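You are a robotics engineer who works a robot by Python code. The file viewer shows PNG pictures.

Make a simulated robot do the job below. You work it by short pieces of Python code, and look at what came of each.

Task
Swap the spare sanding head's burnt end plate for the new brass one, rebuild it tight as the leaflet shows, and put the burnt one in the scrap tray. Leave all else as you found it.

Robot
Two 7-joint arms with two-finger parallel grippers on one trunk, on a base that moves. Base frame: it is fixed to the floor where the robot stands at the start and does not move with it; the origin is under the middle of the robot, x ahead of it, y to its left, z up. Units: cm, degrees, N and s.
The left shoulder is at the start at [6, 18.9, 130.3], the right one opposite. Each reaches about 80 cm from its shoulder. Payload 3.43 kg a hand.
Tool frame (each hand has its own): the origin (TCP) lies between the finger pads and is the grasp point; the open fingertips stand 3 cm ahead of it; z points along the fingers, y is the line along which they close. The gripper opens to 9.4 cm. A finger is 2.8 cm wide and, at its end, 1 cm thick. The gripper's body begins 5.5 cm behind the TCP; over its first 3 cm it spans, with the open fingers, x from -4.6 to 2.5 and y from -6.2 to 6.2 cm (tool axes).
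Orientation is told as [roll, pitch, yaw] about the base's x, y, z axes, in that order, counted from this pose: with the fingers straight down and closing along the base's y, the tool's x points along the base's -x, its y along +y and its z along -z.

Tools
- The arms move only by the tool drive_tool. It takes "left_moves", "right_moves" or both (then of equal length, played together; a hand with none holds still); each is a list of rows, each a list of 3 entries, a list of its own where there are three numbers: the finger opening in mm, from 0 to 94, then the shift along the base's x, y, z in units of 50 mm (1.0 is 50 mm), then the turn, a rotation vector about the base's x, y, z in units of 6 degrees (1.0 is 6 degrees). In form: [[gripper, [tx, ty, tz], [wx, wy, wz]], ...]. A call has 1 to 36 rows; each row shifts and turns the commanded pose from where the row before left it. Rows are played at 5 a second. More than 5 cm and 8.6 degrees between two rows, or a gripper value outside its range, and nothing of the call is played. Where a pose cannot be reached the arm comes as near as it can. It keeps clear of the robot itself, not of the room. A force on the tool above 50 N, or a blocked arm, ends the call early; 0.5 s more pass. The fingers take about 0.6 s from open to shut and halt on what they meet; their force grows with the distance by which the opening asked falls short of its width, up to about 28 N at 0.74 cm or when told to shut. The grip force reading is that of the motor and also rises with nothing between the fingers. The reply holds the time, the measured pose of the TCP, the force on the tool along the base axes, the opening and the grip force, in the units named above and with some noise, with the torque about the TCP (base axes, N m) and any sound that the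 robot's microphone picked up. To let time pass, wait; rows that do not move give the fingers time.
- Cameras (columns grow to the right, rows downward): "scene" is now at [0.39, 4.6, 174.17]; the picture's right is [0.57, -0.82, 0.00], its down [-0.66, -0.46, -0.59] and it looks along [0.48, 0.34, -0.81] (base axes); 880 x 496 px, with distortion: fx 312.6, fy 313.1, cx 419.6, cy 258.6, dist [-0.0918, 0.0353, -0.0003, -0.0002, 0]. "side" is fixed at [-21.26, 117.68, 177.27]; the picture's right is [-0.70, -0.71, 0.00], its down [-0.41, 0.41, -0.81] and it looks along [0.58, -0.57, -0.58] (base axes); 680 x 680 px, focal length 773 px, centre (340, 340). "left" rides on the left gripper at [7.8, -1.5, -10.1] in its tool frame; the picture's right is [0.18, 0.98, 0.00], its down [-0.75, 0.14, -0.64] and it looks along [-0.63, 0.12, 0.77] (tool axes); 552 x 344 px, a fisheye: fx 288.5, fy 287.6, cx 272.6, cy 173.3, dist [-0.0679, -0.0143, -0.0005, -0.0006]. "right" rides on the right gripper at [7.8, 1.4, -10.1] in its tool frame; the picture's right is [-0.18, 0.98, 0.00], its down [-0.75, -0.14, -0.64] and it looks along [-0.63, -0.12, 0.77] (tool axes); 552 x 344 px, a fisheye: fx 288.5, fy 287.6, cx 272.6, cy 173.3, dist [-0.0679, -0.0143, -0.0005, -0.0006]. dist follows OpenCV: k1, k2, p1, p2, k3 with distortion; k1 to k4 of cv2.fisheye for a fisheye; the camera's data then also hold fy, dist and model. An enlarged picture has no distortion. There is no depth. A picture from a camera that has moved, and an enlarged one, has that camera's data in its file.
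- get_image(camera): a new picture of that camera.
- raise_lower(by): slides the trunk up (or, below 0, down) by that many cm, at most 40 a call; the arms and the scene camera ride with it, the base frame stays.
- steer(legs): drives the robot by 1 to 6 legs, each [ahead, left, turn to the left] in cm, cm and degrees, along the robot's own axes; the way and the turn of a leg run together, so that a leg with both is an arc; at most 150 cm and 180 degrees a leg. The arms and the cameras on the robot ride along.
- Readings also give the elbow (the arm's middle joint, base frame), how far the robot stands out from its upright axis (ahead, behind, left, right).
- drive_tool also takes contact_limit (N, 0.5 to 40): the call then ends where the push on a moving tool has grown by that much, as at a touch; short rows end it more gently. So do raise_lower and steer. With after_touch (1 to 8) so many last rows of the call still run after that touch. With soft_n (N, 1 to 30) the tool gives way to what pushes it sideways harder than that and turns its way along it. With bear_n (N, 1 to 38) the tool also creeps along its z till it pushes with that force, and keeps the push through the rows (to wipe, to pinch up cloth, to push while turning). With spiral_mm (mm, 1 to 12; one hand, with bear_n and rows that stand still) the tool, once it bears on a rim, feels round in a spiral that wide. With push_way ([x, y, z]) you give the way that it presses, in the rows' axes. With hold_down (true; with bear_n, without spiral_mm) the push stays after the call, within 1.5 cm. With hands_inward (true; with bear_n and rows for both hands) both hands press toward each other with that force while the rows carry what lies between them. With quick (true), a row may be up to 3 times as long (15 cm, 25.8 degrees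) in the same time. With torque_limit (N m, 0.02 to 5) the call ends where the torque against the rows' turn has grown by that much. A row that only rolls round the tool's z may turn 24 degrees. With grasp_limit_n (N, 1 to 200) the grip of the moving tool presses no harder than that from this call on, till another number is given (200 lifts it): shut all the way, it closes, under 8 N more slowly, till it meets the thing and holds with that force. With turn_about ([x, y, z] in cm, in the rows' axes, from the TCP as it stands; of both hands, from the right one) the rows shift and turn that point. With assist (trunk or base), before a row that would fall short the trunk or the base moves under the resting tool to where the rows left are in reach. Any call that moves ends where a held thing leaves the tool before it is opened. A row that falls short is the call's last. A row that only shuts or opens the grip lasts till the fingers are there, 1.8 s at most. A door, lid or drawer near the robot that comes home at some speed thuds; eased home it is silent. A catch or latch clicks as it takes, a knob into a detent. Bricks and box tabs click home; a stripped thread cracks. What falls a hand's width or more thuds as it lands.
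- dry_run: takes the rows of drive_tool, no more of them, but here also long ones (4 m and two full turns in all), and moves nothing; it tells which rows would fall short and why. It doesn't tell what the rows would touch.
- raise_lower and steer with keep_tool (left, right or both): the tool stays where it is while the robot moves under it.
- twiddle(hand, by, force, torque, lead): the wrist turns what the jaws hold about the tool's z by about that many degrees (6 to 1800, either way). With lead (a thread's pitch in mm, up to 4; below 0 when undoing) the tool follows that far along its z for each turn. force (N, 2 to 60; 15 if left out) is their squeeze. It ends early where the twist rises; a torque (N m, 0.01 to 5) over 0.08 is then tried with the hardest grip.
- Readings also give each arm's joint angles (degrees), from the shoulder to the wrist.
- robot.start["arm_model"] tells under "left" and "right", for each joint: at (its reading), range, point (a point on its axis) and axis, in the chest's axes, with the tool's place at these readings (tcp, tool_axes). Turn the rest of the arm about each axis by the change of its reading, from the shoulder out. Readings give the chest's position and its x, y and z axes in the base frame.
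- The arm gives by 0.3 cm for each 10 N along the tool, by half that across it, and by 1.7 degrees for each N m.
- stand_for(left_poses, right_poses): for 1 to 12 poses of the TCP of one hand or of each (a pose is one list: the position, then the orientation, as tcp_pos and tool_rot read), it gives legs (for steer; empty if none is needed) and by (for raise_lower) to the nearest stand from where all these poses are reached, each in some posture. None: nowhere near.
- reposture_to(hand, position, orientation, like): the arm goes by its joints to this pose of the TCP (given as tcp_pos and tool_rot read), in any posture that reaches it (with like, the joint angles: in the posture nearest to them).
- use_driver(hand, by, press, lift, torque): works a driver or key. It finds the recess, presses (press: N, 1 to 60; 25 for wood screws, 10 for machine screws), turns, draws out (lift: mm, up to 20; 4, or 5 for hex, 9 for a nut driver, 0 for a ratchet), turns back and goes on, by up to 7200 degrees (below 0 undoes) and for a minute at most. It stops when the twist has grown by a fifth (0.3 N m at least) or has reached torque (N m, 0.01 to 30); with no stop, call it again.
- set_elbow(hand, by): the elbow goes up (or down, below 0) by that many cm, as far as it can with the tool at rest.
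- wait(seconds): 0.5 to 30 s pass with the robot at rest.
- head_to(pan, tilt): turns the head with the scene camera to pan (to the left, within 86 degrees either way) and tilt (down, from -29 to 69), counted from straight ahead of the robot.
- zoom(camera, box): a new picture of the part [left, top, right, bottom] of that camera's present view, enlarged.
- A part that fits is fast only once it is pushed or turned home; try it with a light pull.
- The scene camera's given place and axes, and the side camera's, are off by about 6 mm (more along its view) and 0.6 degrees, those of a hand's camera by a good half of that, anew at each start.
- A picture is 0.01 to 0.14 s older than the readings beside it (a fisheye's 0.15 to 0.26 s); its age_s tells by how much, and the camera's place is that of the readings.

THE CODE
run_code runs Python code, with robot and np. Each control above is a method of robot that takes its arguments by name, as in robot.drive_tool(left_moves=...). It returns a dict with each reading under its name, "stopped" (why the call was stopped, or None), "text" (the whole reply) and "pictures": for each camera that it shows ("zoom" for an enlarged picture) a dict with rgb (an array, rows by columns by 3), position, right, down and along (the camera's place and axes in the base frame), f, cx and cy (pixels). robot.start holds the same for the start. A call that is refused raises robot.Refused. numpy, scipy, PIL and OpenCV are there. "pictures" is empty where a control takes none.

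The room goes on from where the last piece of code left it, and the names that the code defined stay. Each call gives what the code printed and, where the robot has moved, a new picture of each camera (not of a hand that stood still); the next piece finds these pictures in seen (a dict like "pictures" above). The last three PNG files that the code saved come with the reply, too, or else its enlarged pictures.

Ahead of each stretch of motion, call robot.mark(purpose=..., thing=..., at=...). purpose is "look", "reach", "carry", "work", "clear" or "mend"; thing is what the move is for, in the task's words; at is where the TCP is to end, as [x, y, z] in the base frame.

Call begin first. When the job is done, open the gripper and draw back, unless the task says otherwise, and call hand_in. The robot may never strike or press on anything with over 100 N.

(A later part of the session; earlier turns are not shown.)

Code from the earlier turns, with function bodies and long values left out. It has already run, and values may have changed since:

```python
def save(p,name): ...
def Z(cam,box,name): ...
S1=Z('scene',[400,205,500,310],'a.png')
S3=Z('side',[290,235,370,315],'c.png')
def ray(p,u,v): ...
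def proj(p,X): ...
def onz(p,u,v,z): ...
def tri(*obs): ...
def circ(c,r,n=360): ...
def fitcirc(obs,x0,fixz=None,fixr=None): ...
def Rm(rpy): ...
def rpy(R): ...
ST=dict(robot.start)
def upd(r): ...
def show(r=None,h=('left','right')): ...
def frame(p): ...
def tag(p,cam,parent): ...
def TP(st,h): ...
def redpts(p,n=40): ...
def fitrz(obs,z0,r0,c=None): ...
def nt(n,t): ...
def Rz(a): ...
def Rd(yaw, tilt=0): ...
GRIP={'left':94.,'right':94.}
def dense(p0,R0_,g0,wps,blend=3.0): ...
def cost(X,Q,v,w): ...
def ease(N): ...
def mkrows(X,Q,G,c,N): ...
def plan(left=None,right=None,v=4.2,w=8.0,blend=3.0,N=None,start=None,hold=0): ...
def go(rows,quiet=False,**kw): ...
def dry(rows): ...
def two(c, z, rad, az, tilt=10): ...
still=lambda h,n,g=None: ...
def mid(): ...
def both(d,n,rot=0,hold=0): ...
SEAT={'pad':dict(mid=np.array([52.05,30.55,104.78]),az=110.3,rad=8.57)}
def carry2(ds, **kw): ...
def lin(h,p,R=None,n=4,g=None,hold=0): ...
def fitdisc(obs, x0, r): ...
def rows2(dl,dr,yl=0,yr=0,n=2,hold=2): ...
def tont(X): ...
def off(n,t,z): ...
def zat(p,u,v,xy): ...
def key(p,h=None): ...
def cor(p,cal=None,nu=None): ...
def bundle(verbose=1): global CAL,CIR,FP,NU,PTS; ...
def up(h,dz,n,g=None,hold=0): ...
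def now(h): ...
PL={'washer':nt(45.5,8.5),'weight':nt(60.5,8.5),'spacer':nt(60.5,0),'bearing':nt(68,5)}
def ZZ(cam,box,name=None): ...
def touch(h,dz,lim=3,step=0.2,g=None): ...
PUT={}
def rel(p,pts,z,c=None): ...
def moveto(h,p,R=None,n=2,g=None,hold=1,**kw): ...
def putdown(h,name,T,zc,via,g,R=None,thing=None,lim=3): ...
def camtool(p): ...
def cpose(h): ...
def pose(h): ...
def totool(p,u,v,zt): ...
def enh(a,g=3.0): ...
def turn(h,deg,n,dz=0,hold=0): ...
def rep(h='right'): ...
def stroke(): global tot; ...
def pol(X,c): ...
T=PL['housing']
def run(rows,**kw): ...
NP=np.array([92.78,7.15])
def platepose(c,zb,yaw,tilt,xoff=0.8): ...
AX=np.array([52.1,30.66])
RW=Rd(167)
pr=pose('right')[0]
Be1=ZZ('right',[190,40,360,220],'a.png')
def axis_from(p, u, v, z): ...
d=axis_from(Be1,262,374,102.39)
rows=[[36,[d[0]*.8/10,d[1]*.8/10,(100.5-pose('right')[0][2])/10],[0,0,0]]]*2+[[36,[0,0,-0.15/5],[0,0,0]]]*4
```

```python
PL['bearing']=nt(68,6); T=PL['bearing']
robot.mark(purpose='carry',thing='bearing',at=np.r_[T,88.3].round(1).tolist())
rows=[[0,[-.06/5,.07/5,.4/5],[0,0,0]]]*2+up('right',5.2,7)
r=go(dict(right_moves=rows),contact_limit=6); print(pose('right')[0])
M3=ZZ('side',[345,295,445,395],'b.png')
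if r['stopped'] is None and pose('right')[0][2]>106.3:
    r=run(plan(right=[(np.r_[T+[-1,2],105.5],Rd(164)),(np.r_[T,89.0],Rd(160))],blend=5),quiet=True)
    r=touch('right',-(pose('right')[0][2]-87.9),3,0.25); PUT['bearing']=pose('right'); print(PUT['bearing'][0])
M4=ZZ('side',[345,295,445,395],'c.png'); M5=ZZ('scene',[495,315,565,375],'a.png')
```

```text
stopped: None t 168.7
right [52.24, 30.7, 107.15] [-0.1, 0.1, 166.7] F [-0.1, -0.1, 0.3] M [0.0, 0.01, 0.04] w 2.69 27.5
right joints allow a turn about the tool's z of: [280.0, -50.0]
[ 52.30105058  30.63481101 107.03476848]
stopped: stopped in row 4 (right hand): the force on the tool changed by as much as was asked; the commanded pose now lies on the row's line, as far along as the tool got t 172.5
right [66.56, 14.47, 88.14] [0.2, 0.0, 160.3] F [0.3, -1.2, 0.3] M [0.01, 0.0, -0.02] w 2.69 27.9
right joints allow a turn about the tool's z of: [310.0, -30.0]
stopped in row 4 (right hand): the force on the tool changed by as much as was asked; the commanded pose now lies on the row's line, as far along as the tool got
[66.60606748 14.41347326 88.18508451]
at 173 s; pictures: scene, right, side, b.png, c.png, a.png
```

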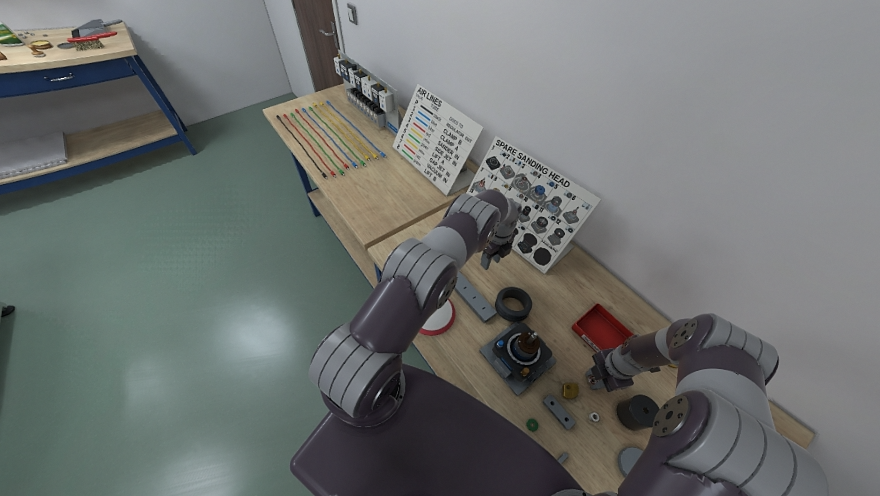

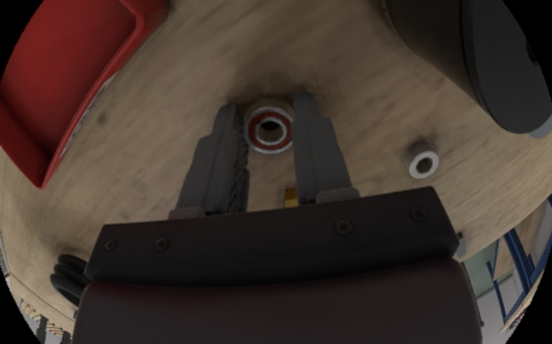

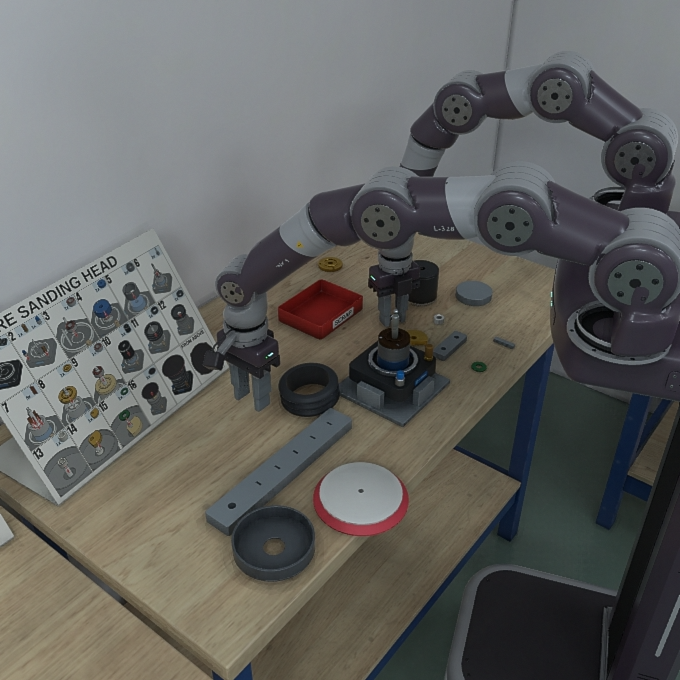

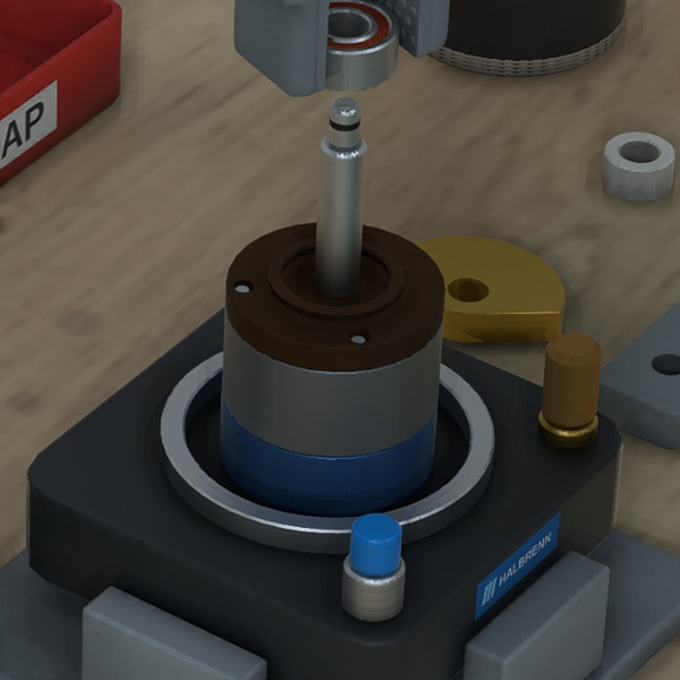

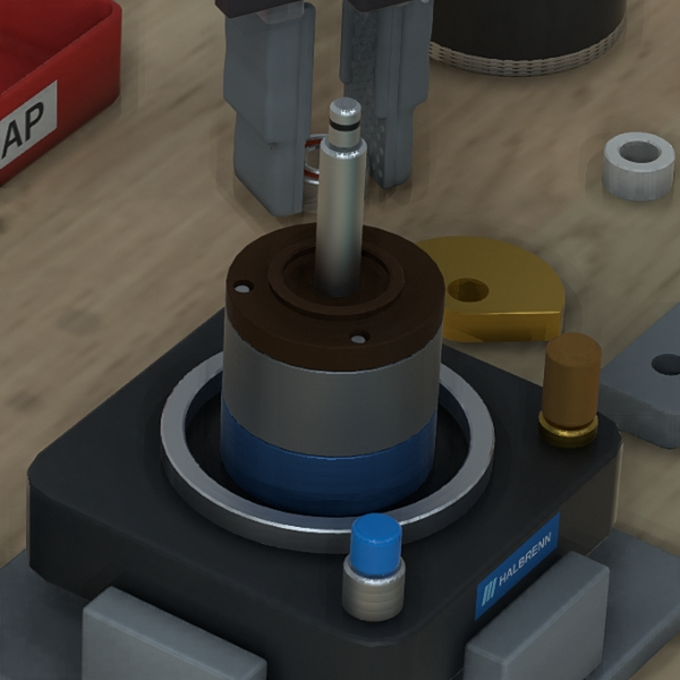

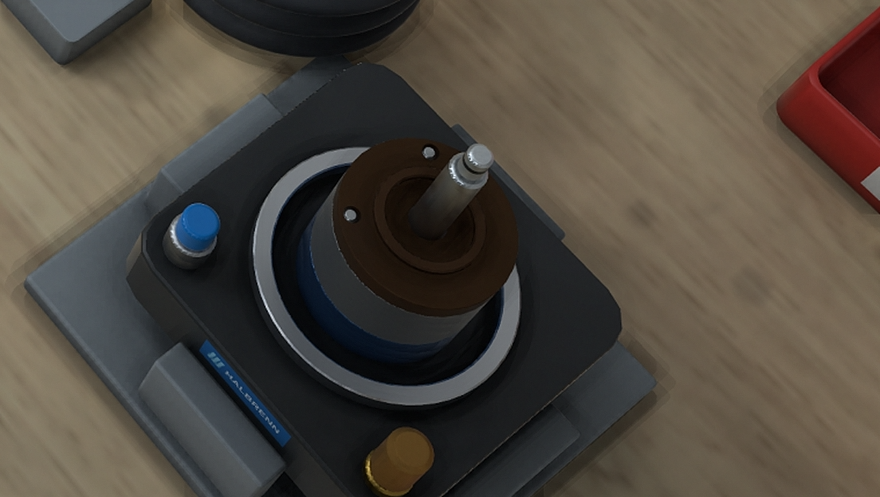

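```python
robot.mark(purpose='clear',thing='bearing',at=np.r_[T,94].round(1).tolist())
go(dict(right_moves=still('right',1,40)),quiet=True)
f=fitcirc([(cor(M4),[(226,282),(246,243),(281,229),(416,246),(444,282),(426,322),(381,343),(331,347),(266,328)]),(cor(M5),[(333,205),(348,162),(395,138),(500,185),(518,235),(500,283),(450,303),(390,292),(350,255)])],[52.1,30.6,97,2.9]); print(f)
print('tip',tri((cor(M4),345,105),(cor(M5),479,157)),'dowels',tri((cor(M4),242,289),(cor(M5),429,152.5)),tri((cor(M4),358,340),(cor(M5),350,215)))
AXP=f[0][:2]
robot.mark(purpose='reach',thing='burnt end plate',at=[*AXP,99.25])
pr=pose('right')[0]
r=run(plan(right=[(pr+[0,0,10],Rd(160),45),(np.r_[AXP+[4,-4],107],Rd(165),70),(np.r_[AXP,106],RW,70),(np.r_[AXP,100.6],RW,70)],blend=4)); print(pose('right')[0])
Bp=ZZ('right',[170,30,380,240],'a.png')
```

```text
(array([52.02, 30.72, 96.83,  2.88]), 0.055)
tip (array([ 52.03,  30.61, 102.36]), [0.06, 0.06]) dowels (array([53.74, 32.47, 96.64]), [0.03, 0.03]) (array([50.06, 32.01, 96.63]), [0.03, 0.03])
stopped: None t 176.3
right [51.89, 30.6, 100.9] [0.0, 0.0, 166.8] F [-0.4, -0.2, 0.4] M [-0.02, 0.04, 0.04] w 6.98 0.1
right joints allow a turn about the tool's z of: [280.0, -50.0]
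[ 51.93699132  30.58865859 100.77728803]
at 176 s; pictures: scene, right, side, a.png
```

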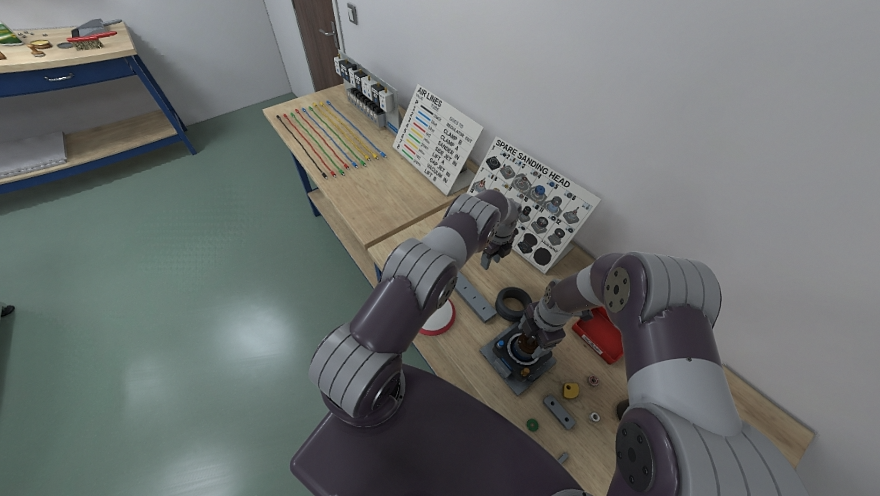

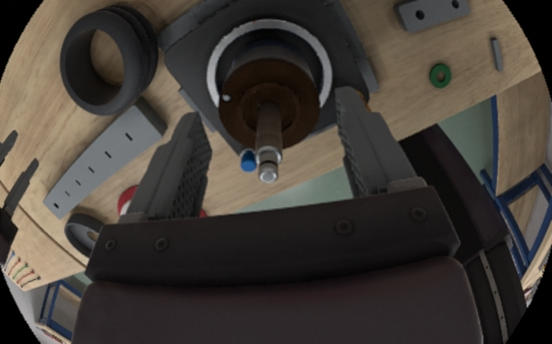

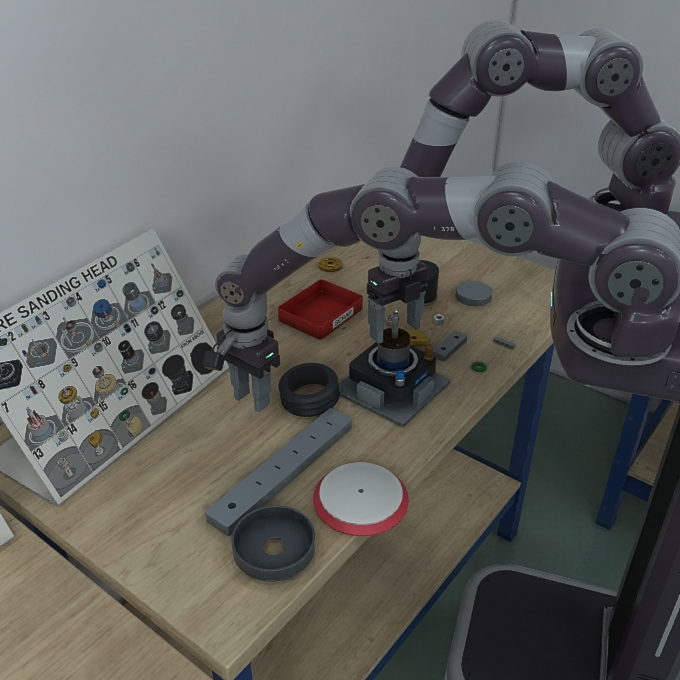

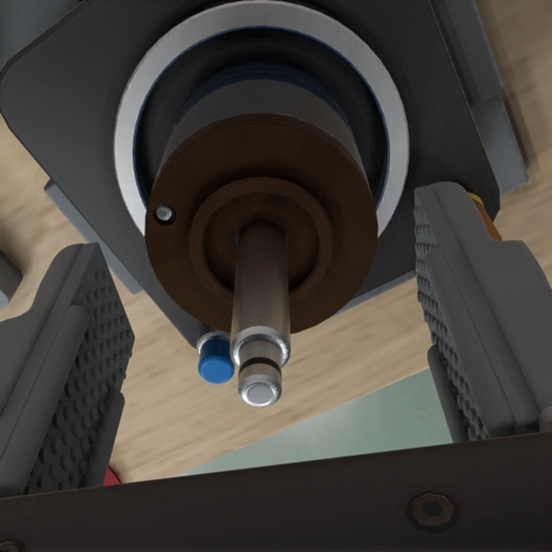

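```python
d=axis_from(Bp,259,392,102.38); print(d)
r=go(dict(right_moves=[[66,[d[0]*.6/10,d[1]*.6/10,(99.28-pose('right')[0][2])/10],[0,0,0]]]*2+still('right',1,66))); print(pose('right')[0])
dz=99.25-pose('right')[0][2]
r=go(dict(right_moves=(up('right',dz,1) if abs(dz)>0.12 else [])+still('right',2,0)))
SEAT['plate']=dict(p=pose('right')[0],R=pose('right')[1],w=ST['right_grip_width'],pic=ZZ('right',[170,30,380,240],'a.png')); print(SEAT['plate']['p'])
robot.mark(purpose='work',thing='burnt end plate',at=np.r_[AXP,100].round(1).tolist())
r=go(dict(right_moves=up('right',0.9,4,hold=2)),contact_limit=15); print(pose('right')[0])
M6=ZZ('side',[345,295,445,395],'b.png')
```

```text
[ 0.13983244 -0.03150247]
stopped: None t 177.1
right [52.18, 30.53, 99.26] [0.1, 0.0, 166.8] F [-0.8, 0.9, 0.1] M [0.02, 0.01, 0.0] w 6.58 0.0
right joints allow a turn about the tool's z of: [280.0, -50.0]
[52.12787911 30.48100441 99.19855133]
stopped: None t 177.9
right [52.21, 30.57, 99.27] [-0.1, 0.0, 166.8] F [0.2, 0.2, -0.5] M [0.03, -0.02, 0.0] w 5.76 28.2
right joints allow a turn about the tool's z of: [280.0, -50.0]
[52.17554154 30.58570881 99.20605325]
stopped: None t 179.3
right [52.09, 30.66, 100.19] [-0.1, 0.0, 166.8] F [-0.4, 0.0, -1.2] M [-0.01, -0.02, 0.01] w 5.76 28.2
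right joints allow a turn about the tool's z of: [280.0, -50.0]
[ 52.11756745  30.57463122 100.1397297 ]
at 179 s; pictures: scene, right, side, a.png, b.png
```

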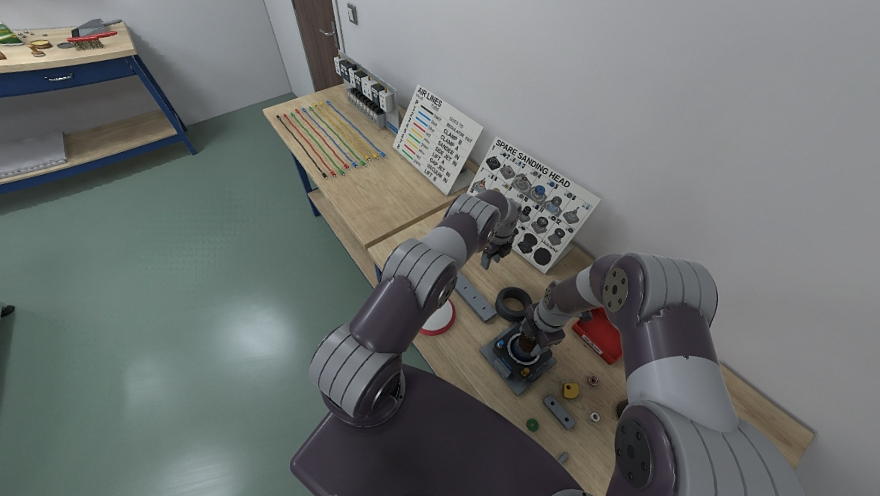

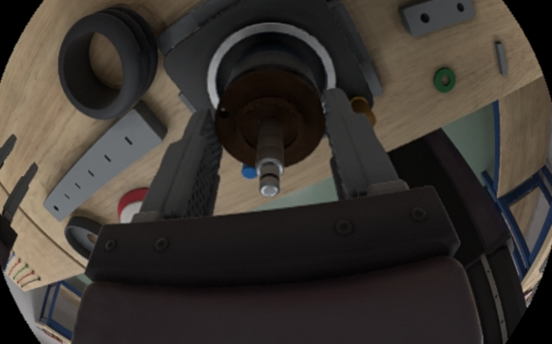

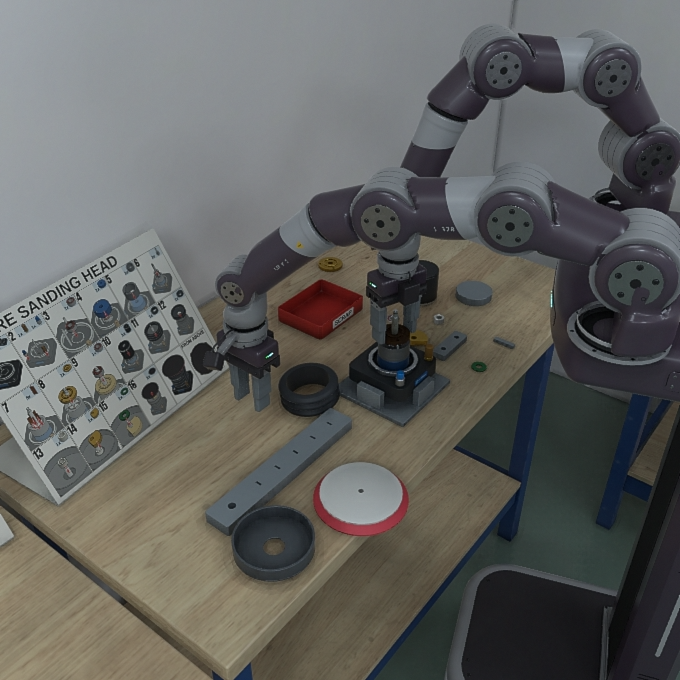

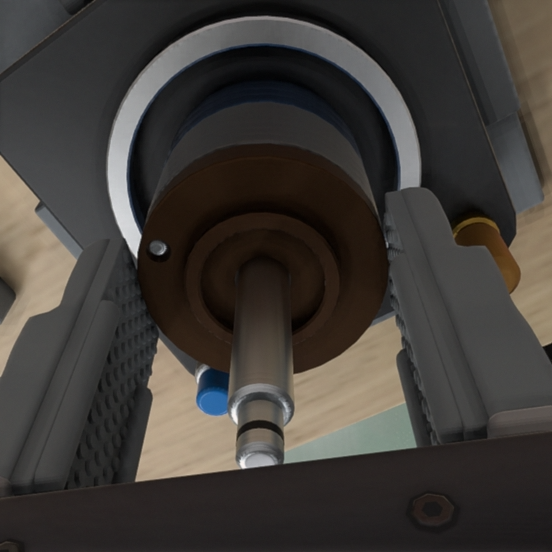

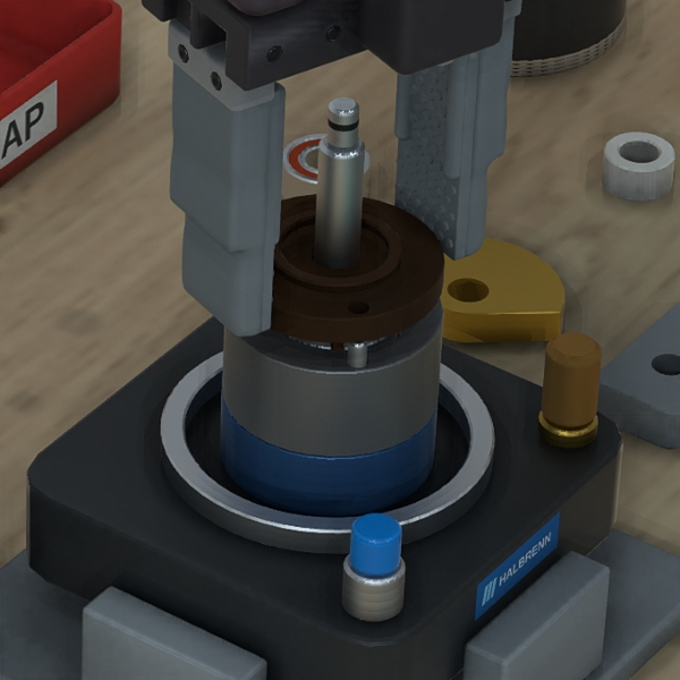

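```python
robot.mark(purpose='carry',thing='burnt end plate',at=[79,24,88.6])
r=go(dict(right_moves=up('right',6.9,9)),contact_limit=6); print(pose('right')[0])
print(tri((cor(S1),782,95),(cor(S3),265,378)))
cs=np.array([onz(cor(S1),u,v,88.6) for u,v in[(609,37),(782,95),(738,200),(552,135)]]); print(cs.round(1),[tont(c).round(1) for c in cs]); TR=cs.mean(0)[:2]; print(TR)
print('floor',onz(cor(S1),665,150,85.3))
M7=ZZ('side',[345,295,445,395],'b.png'); M8=ZZ('scene',[495,315,565,375],'a.png')
for yaw in (165,172):
    print(robot.dry_run(**plan(right=[(np.r_[TR+[-4,0],104],Rd(yaw)),(np.r_[TR+[-.5,0],88.6],Rd(yaw))]))['text'])
```

```text
stopped: None t 182.6
right [51.96, 30.63, 107.18] [-0.1, 0.0, 166.8] F [0.7, 0.4, -2.3] M [0.04, 0.0, 0.0] w 5.76 28.4
right joints allow a turn about the tool's z of: [280.0, -50.0]
[ 51.98891044  30.5356285  107.15017097]
(array([85.81, 16.86, 88.54]), [0.11, 0.11])
[[83.7 30.9 88.6]
 [85.9 16.9 88.6]
 [74.3 15.3 88.6]
 [72.  29.7 88.6]] [array([86.9, 20.3]), array([87.3,  6.1]), array([75.6,  6. ]), array([75.1, 20.5])]
[78.98363887 23.18778957]
floor [78.47537642 22.56256587 85.3       ]
every row is in reach
every row is in reach
at 183 s; pictures: scene, right, side, b.png, a.png
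```

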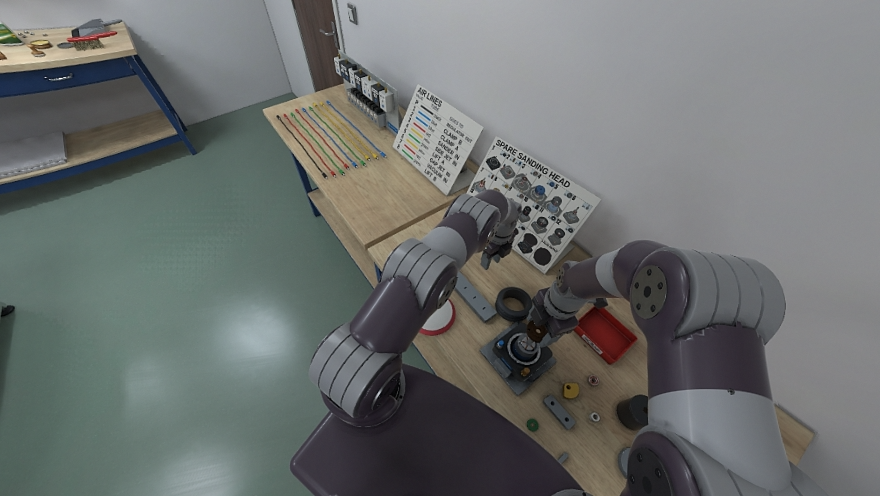

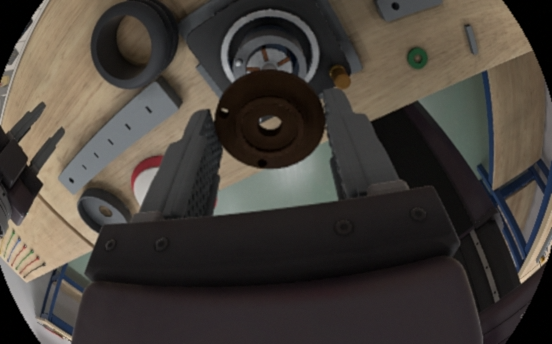

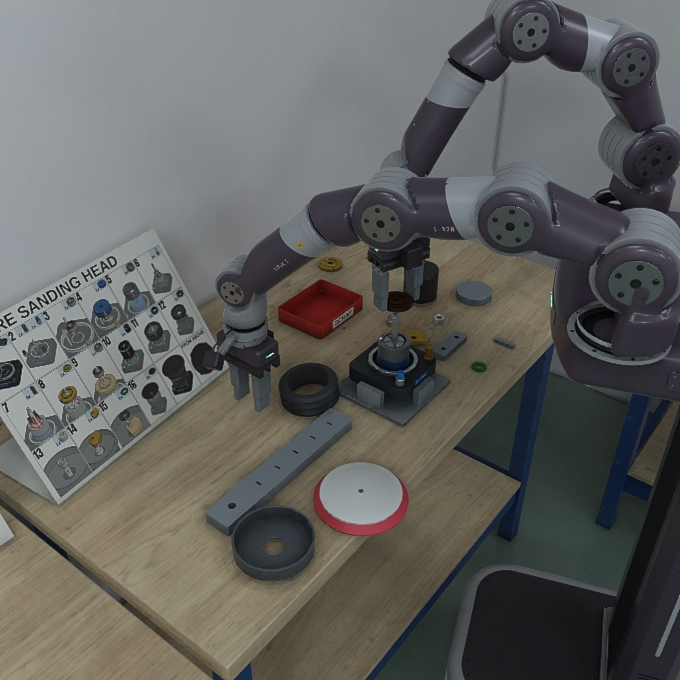

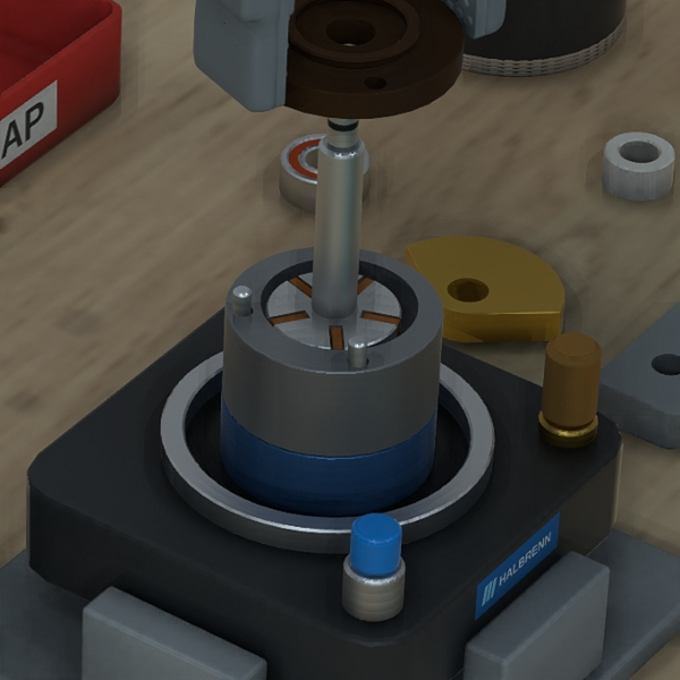

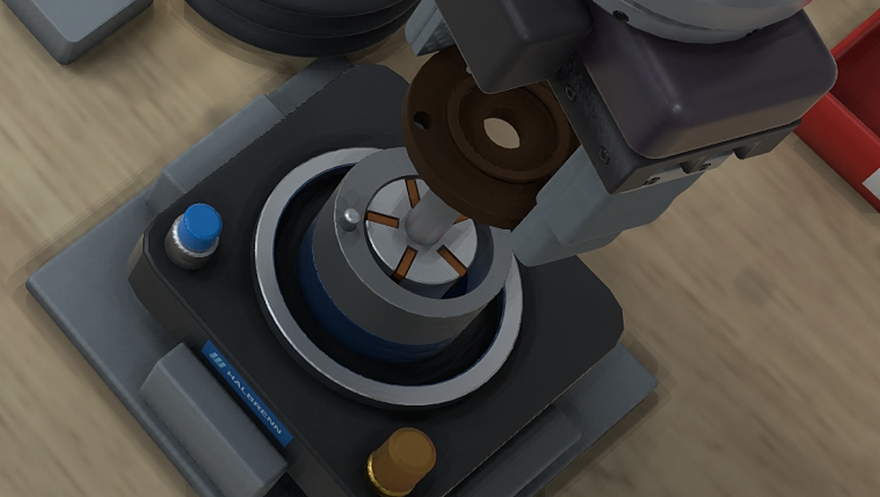

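```python
T=TR+[-1.2,-.3]
r=run(plan(right=[(np.r_[T+[-3,0],103],Rd(170)),(np.r_[T,89.3],Rd(170))],blend=6),quiet=True)
r=touch('right',-(pose('right')[0][2]-87.9),3,0.25); print(pose('right')[0])
def test(wps,h='right',g=None):
    X,Q,G=dense(*pose(h),GRIP[h],wps); c=cost(X,Q,4.5,8); rows={h+'_moves':mkrows(X,Q,G,c,36)}
    return robot.dry_run(**rows)['text'][:300]
AXH=np.array([52.04,30.65]); pr=pose('right')[0]
for yaw,tl in((170,31),(165,32),(160,34)):
    P,R=platepose(NP,85,yaw,tl); P2,R2_=platepose(AXH,96.0,yaw-5.4,tl)
    print(yaw,tl,test([(pr+[-2,0,9],),(P+[-3,0,6],R),(P,),(P+[-4,0,10],),(P2+[12,-8,10],R2_),(P2+[0,0,8],),(P2,)]))
```

```text
stopped: stopped in row 5 (right hand): the force on the tool changed by as much as was asked; the commanded pose now lies on the row's line, as far along as the tool got t 186.9
right [78.02, 22.99, 88.69] [-0.1, -0.1, 169.8] F [-0.3, 1.0, -0.1] M [0.0, -0.03, 0.02] w 5.76 28.3
right joints allow a turn about the tool's z of: [310.0, -20.0]
stopped in row 5 (right hand): the force on the tool changed by as much as was asked; the commanded pose now lies on the row's line, as far along as the tool got
[78.0362416  22.91548101 88.64365349]
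170 31 every row is in reach
165 32 every row is in reach
160 34 every row is in reach
at 187 s; pictures: scene, right, side
```

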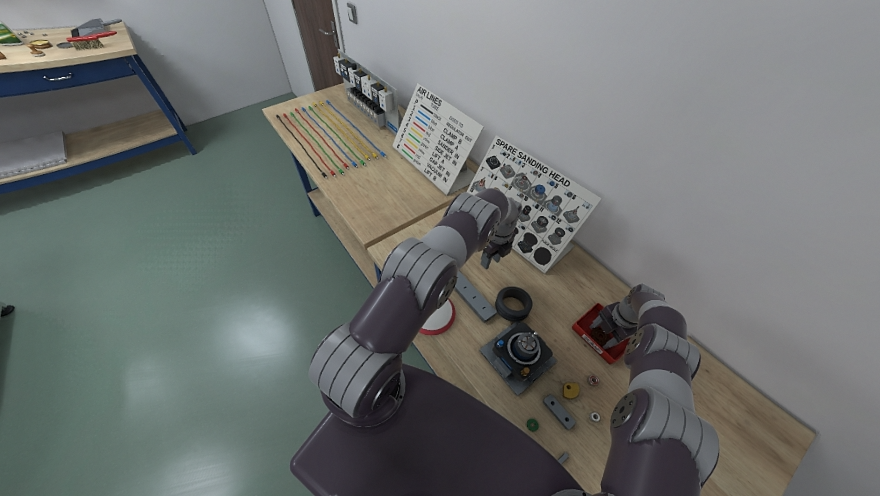

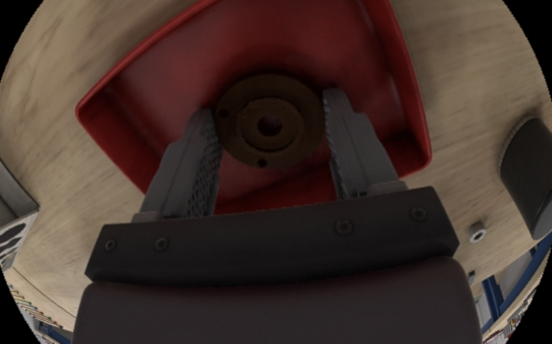

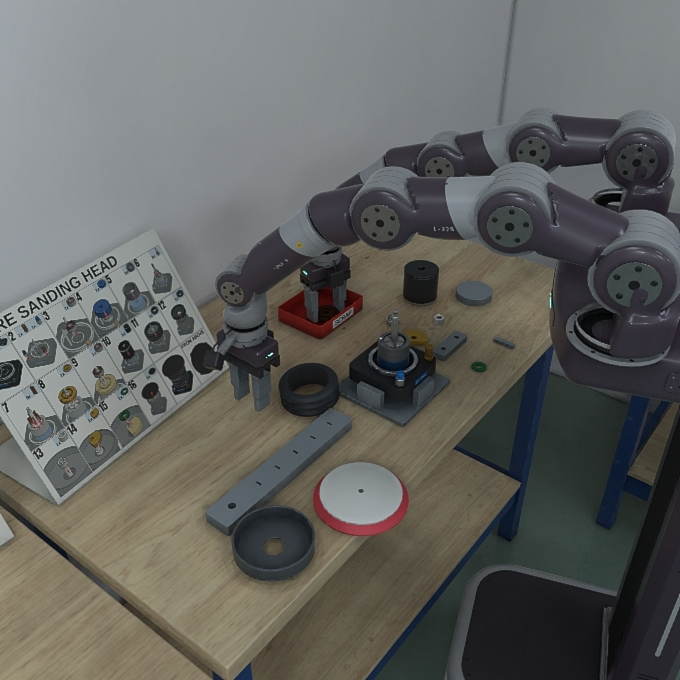

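```python
robot.mark(purpose='clear',thing='burnt end plate',at=(pr+[0,0,7]).round(1).tolist())
go(dict(right_moves=still('right',1,70)),quiet=True)
PY,PT=170,31
P,R=platepose(NP,85,PY,PT)
robot.mark(purpose='reach',thing='new brass end plate',at=P.round(1).tolist())
r=run(plan(right=[(pr+[-.5,0,8],),(P+[-2.5,1,7],R,72),(P+[0,0,1.8],)],blend=4)); print(pose('right')[0],P,ST['right_joint angles'])
Np1=ZZ('right',[170,20,380,230],'a.png'); Np2=ZZ('side',[295,215,375,295],'b.png')
```

```text
stopped: None t 191.0
right [91.91, 7.6, 90.09] [-0.2, 31.1, 170.0] F [-0.6, -0.4, 0.1] M [-0.01, -0.01, -0.01] w 7.13 0.0
right joints allow a turn about the tool's z of: [320.0, -30.0]
[91.90233185  7.48254068 90.01671513] [91.74796363  7.33197586 88.36225445] [17.7, 93.7, 6.7, 30.0, -27.1, 22.0, -137.7]
at 191 s; pictures: scene, right, side, a.png, b.png
```

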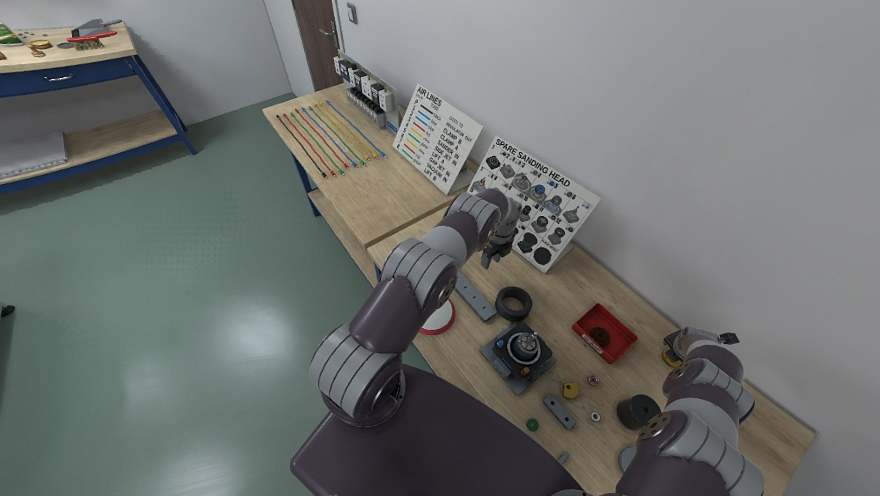

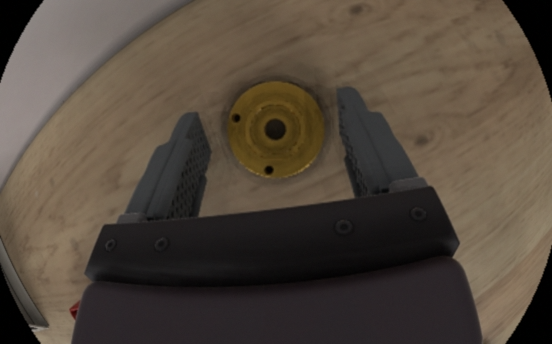

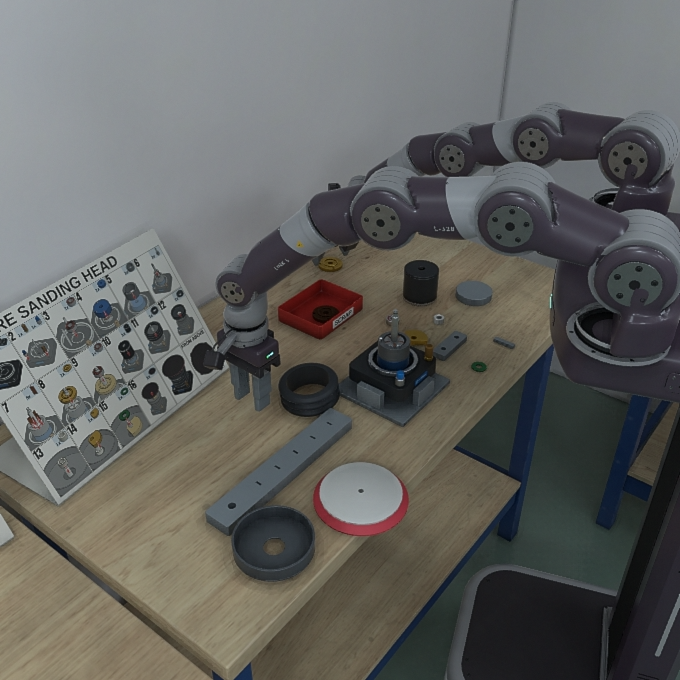

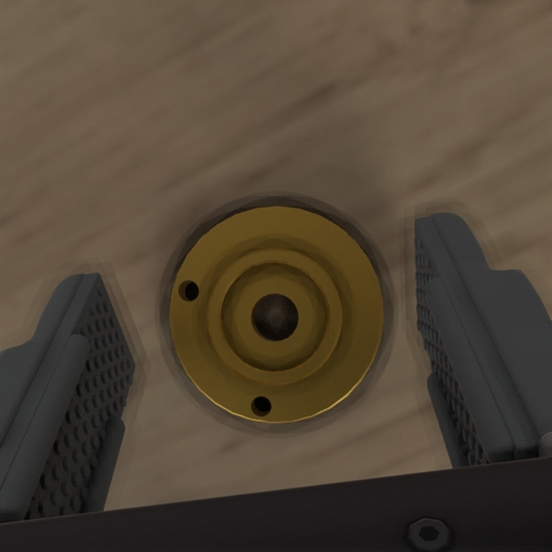

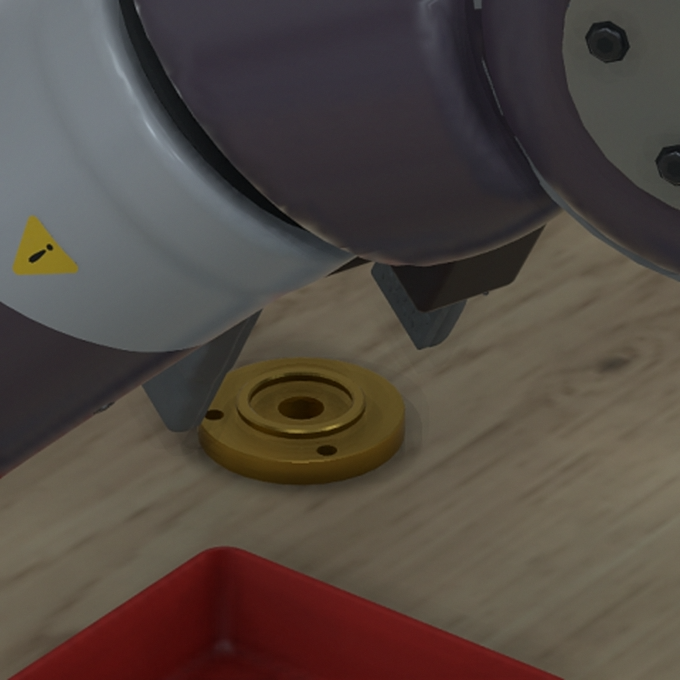

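```python
g=fitcirc([(cor(Np1),[(171,318),(200,240),(277,207),(352,238),(383,312),(355,388),(280,421),(203,392)])],[92.8,7,85.8,2.9],fixz=85.8); print(g)
h1=onz(cor(Np1),189,291,85.8); h2=onz(cor(Np1),261.5,406,85.8); print(pol(h1,g[0][:2]),pol(h2,g[0][:2]),np.degrees(np.arctan2(*(h1-h2)[1::-1])))
tc,Rc=camtool(Np1); P,R=platepose(g[0][:2],85,PY,PT,0.7); d=P-tc; print(d)
rows=[[66,[d[0]*.85/10,d[1]*.85/10,(88.75-pose('right')[0][2])/10],[0,0,0]]]*2+[[66,[0,0,-0.15/5],[0,0,0]]]*5
r=run(dict(right_moves=rows),contact_limit=3); print(pose('right')[0],P)
Np3=ZZ('right',[170,20,380,230],'a.png'); Np4=ZZ('side',[300,235,360,295],'b.png')
```

```text
(array([92.93,  7.09, 85.8 ,  2.84]), 0.012)
(2.43, 54.5) (2.43, 152.3) 13.428625425589136
[ 0.08771443 -0.10799005 -1.58117581]
stopped: None t 193.0
right [91.79, 7.24, 88.28] [0.0, 31.0, 170.0] F [-0.6, -1.8, 2.4] M [-0.1, 0.02, -0.02] w 6.64 0.5
right joints allow a turn about the tool's z of: [320.0, -30.0]
[91.84397036  7.25326831 88.24067089] [91.98237813  7.2570913  88.36225445]
at 193 s; pictures: scene, right, side, a.png, b.png
```

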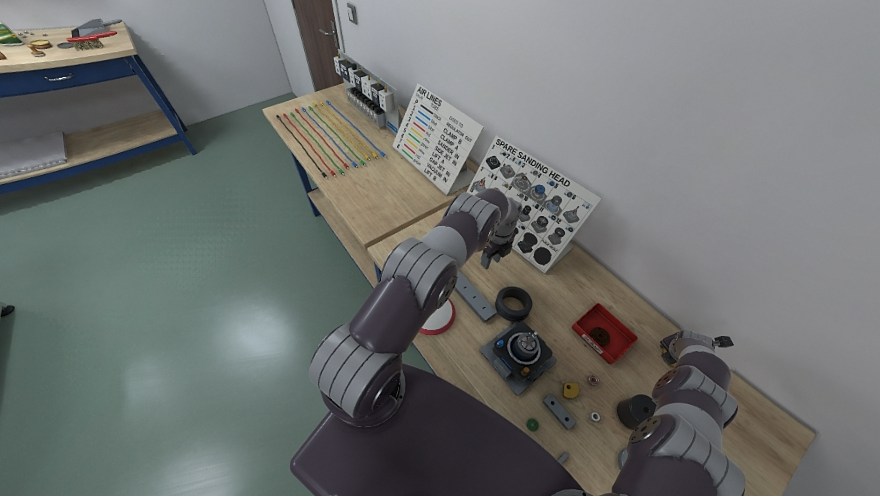

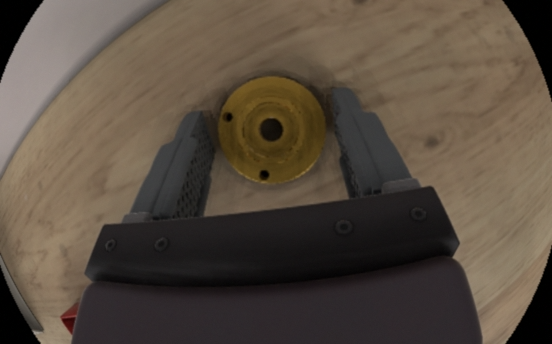

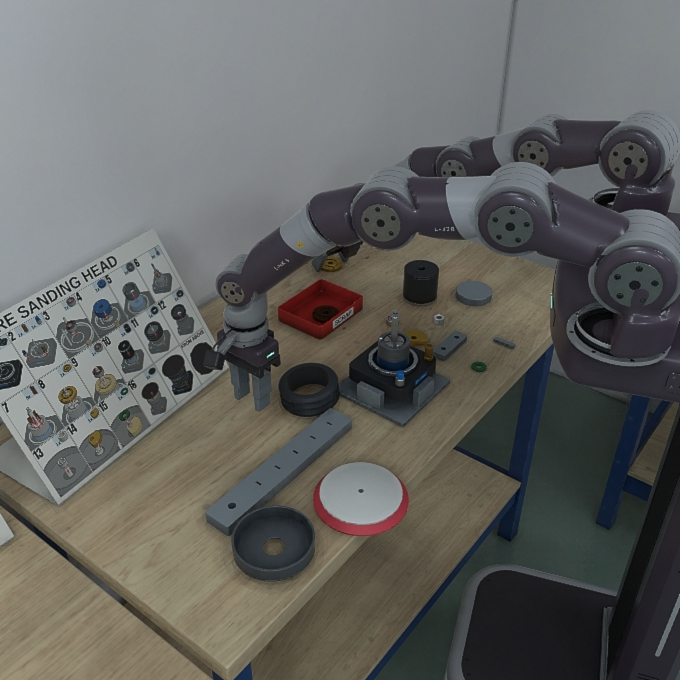

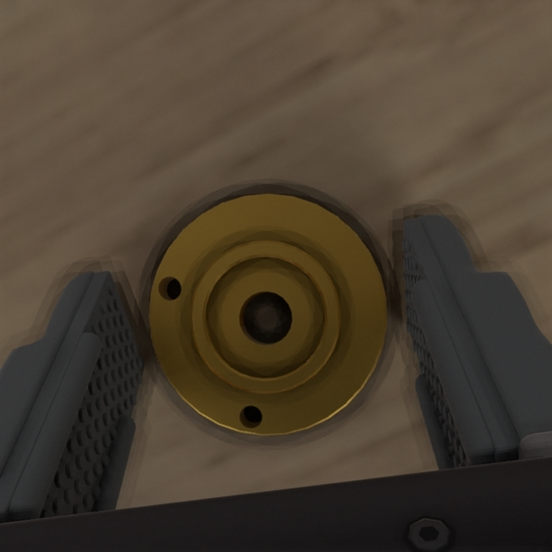

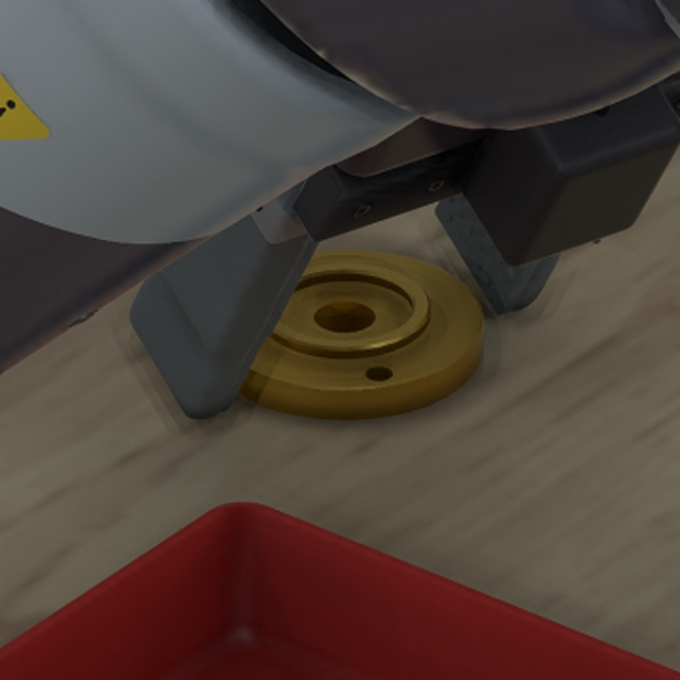

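```python
g=fitcirc([(cor(Np3),[(150,318),(182,231),(268,194),(352,229),(386,312),(355,397),(270,434),(186,402)])],[92.8,7,85.8,2.9],fixz=85.8); tc,Rc=camtool(Np3)
fw=np.array([np.cos(np.radians(-10)),np.sin(np.radians(-10))]); low=tc+Rc@[-1.38,0,3]; print(g,(g[0][:2]-low[:2])@fw)
sh=fw*((g[0][:2]-low[:2])@fw-0.5)
r=go(dict(right_moves=[[64,[sh[0]/5,sh[1]/5,0.1/5],[0,0,0]]]+still('right',1,64)+still('right',2,0))); print(pose('right')[0]); GP=pose('right')
Np5=ZZ('right',[170,20,380,230],'a.png')
robot.mark(purpose='carry',thing='new brass end plate',at=platepose(AXH,96,PY-6,PT)[0].round(1).tolist())
r=go(dict(right_moves=up('right',1.5,2,hold=2)))
Np6=ZZ('right',[170,20,380,230],'b.png'); Np7=ZZ('side',[300,230,360,290],'c.png')
```

```text
(array([92.96,  7.06, 85.8 ,  2.85]), 0.012) 0.717575271842516
stopped: None t 195.2
right [91.97, 7.2, 88.35] [0.0, 31.2, 169.6] F [0.3, 0.8, 0.1] M [-0.04, -0.02, 0.01] w 5.75 27.8
right joints allow a turn about the tool's z of: [230.0, -30.0]
[92.03874804  7.16295722 88.26390808]
stopped: None t 196.1
right [91.99, 7.11, 89.86] [0.0, 31.1, 169.6] F [-0.2, -0.1, -0.8] M [-0.01, 0.02, -0.03] w 5.75 28.1
right joints allow a turn about the tool's z of: [320.0, -30.0]
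at 196 s; pictures: scene, right, side, a.png, b.png, c.png
```

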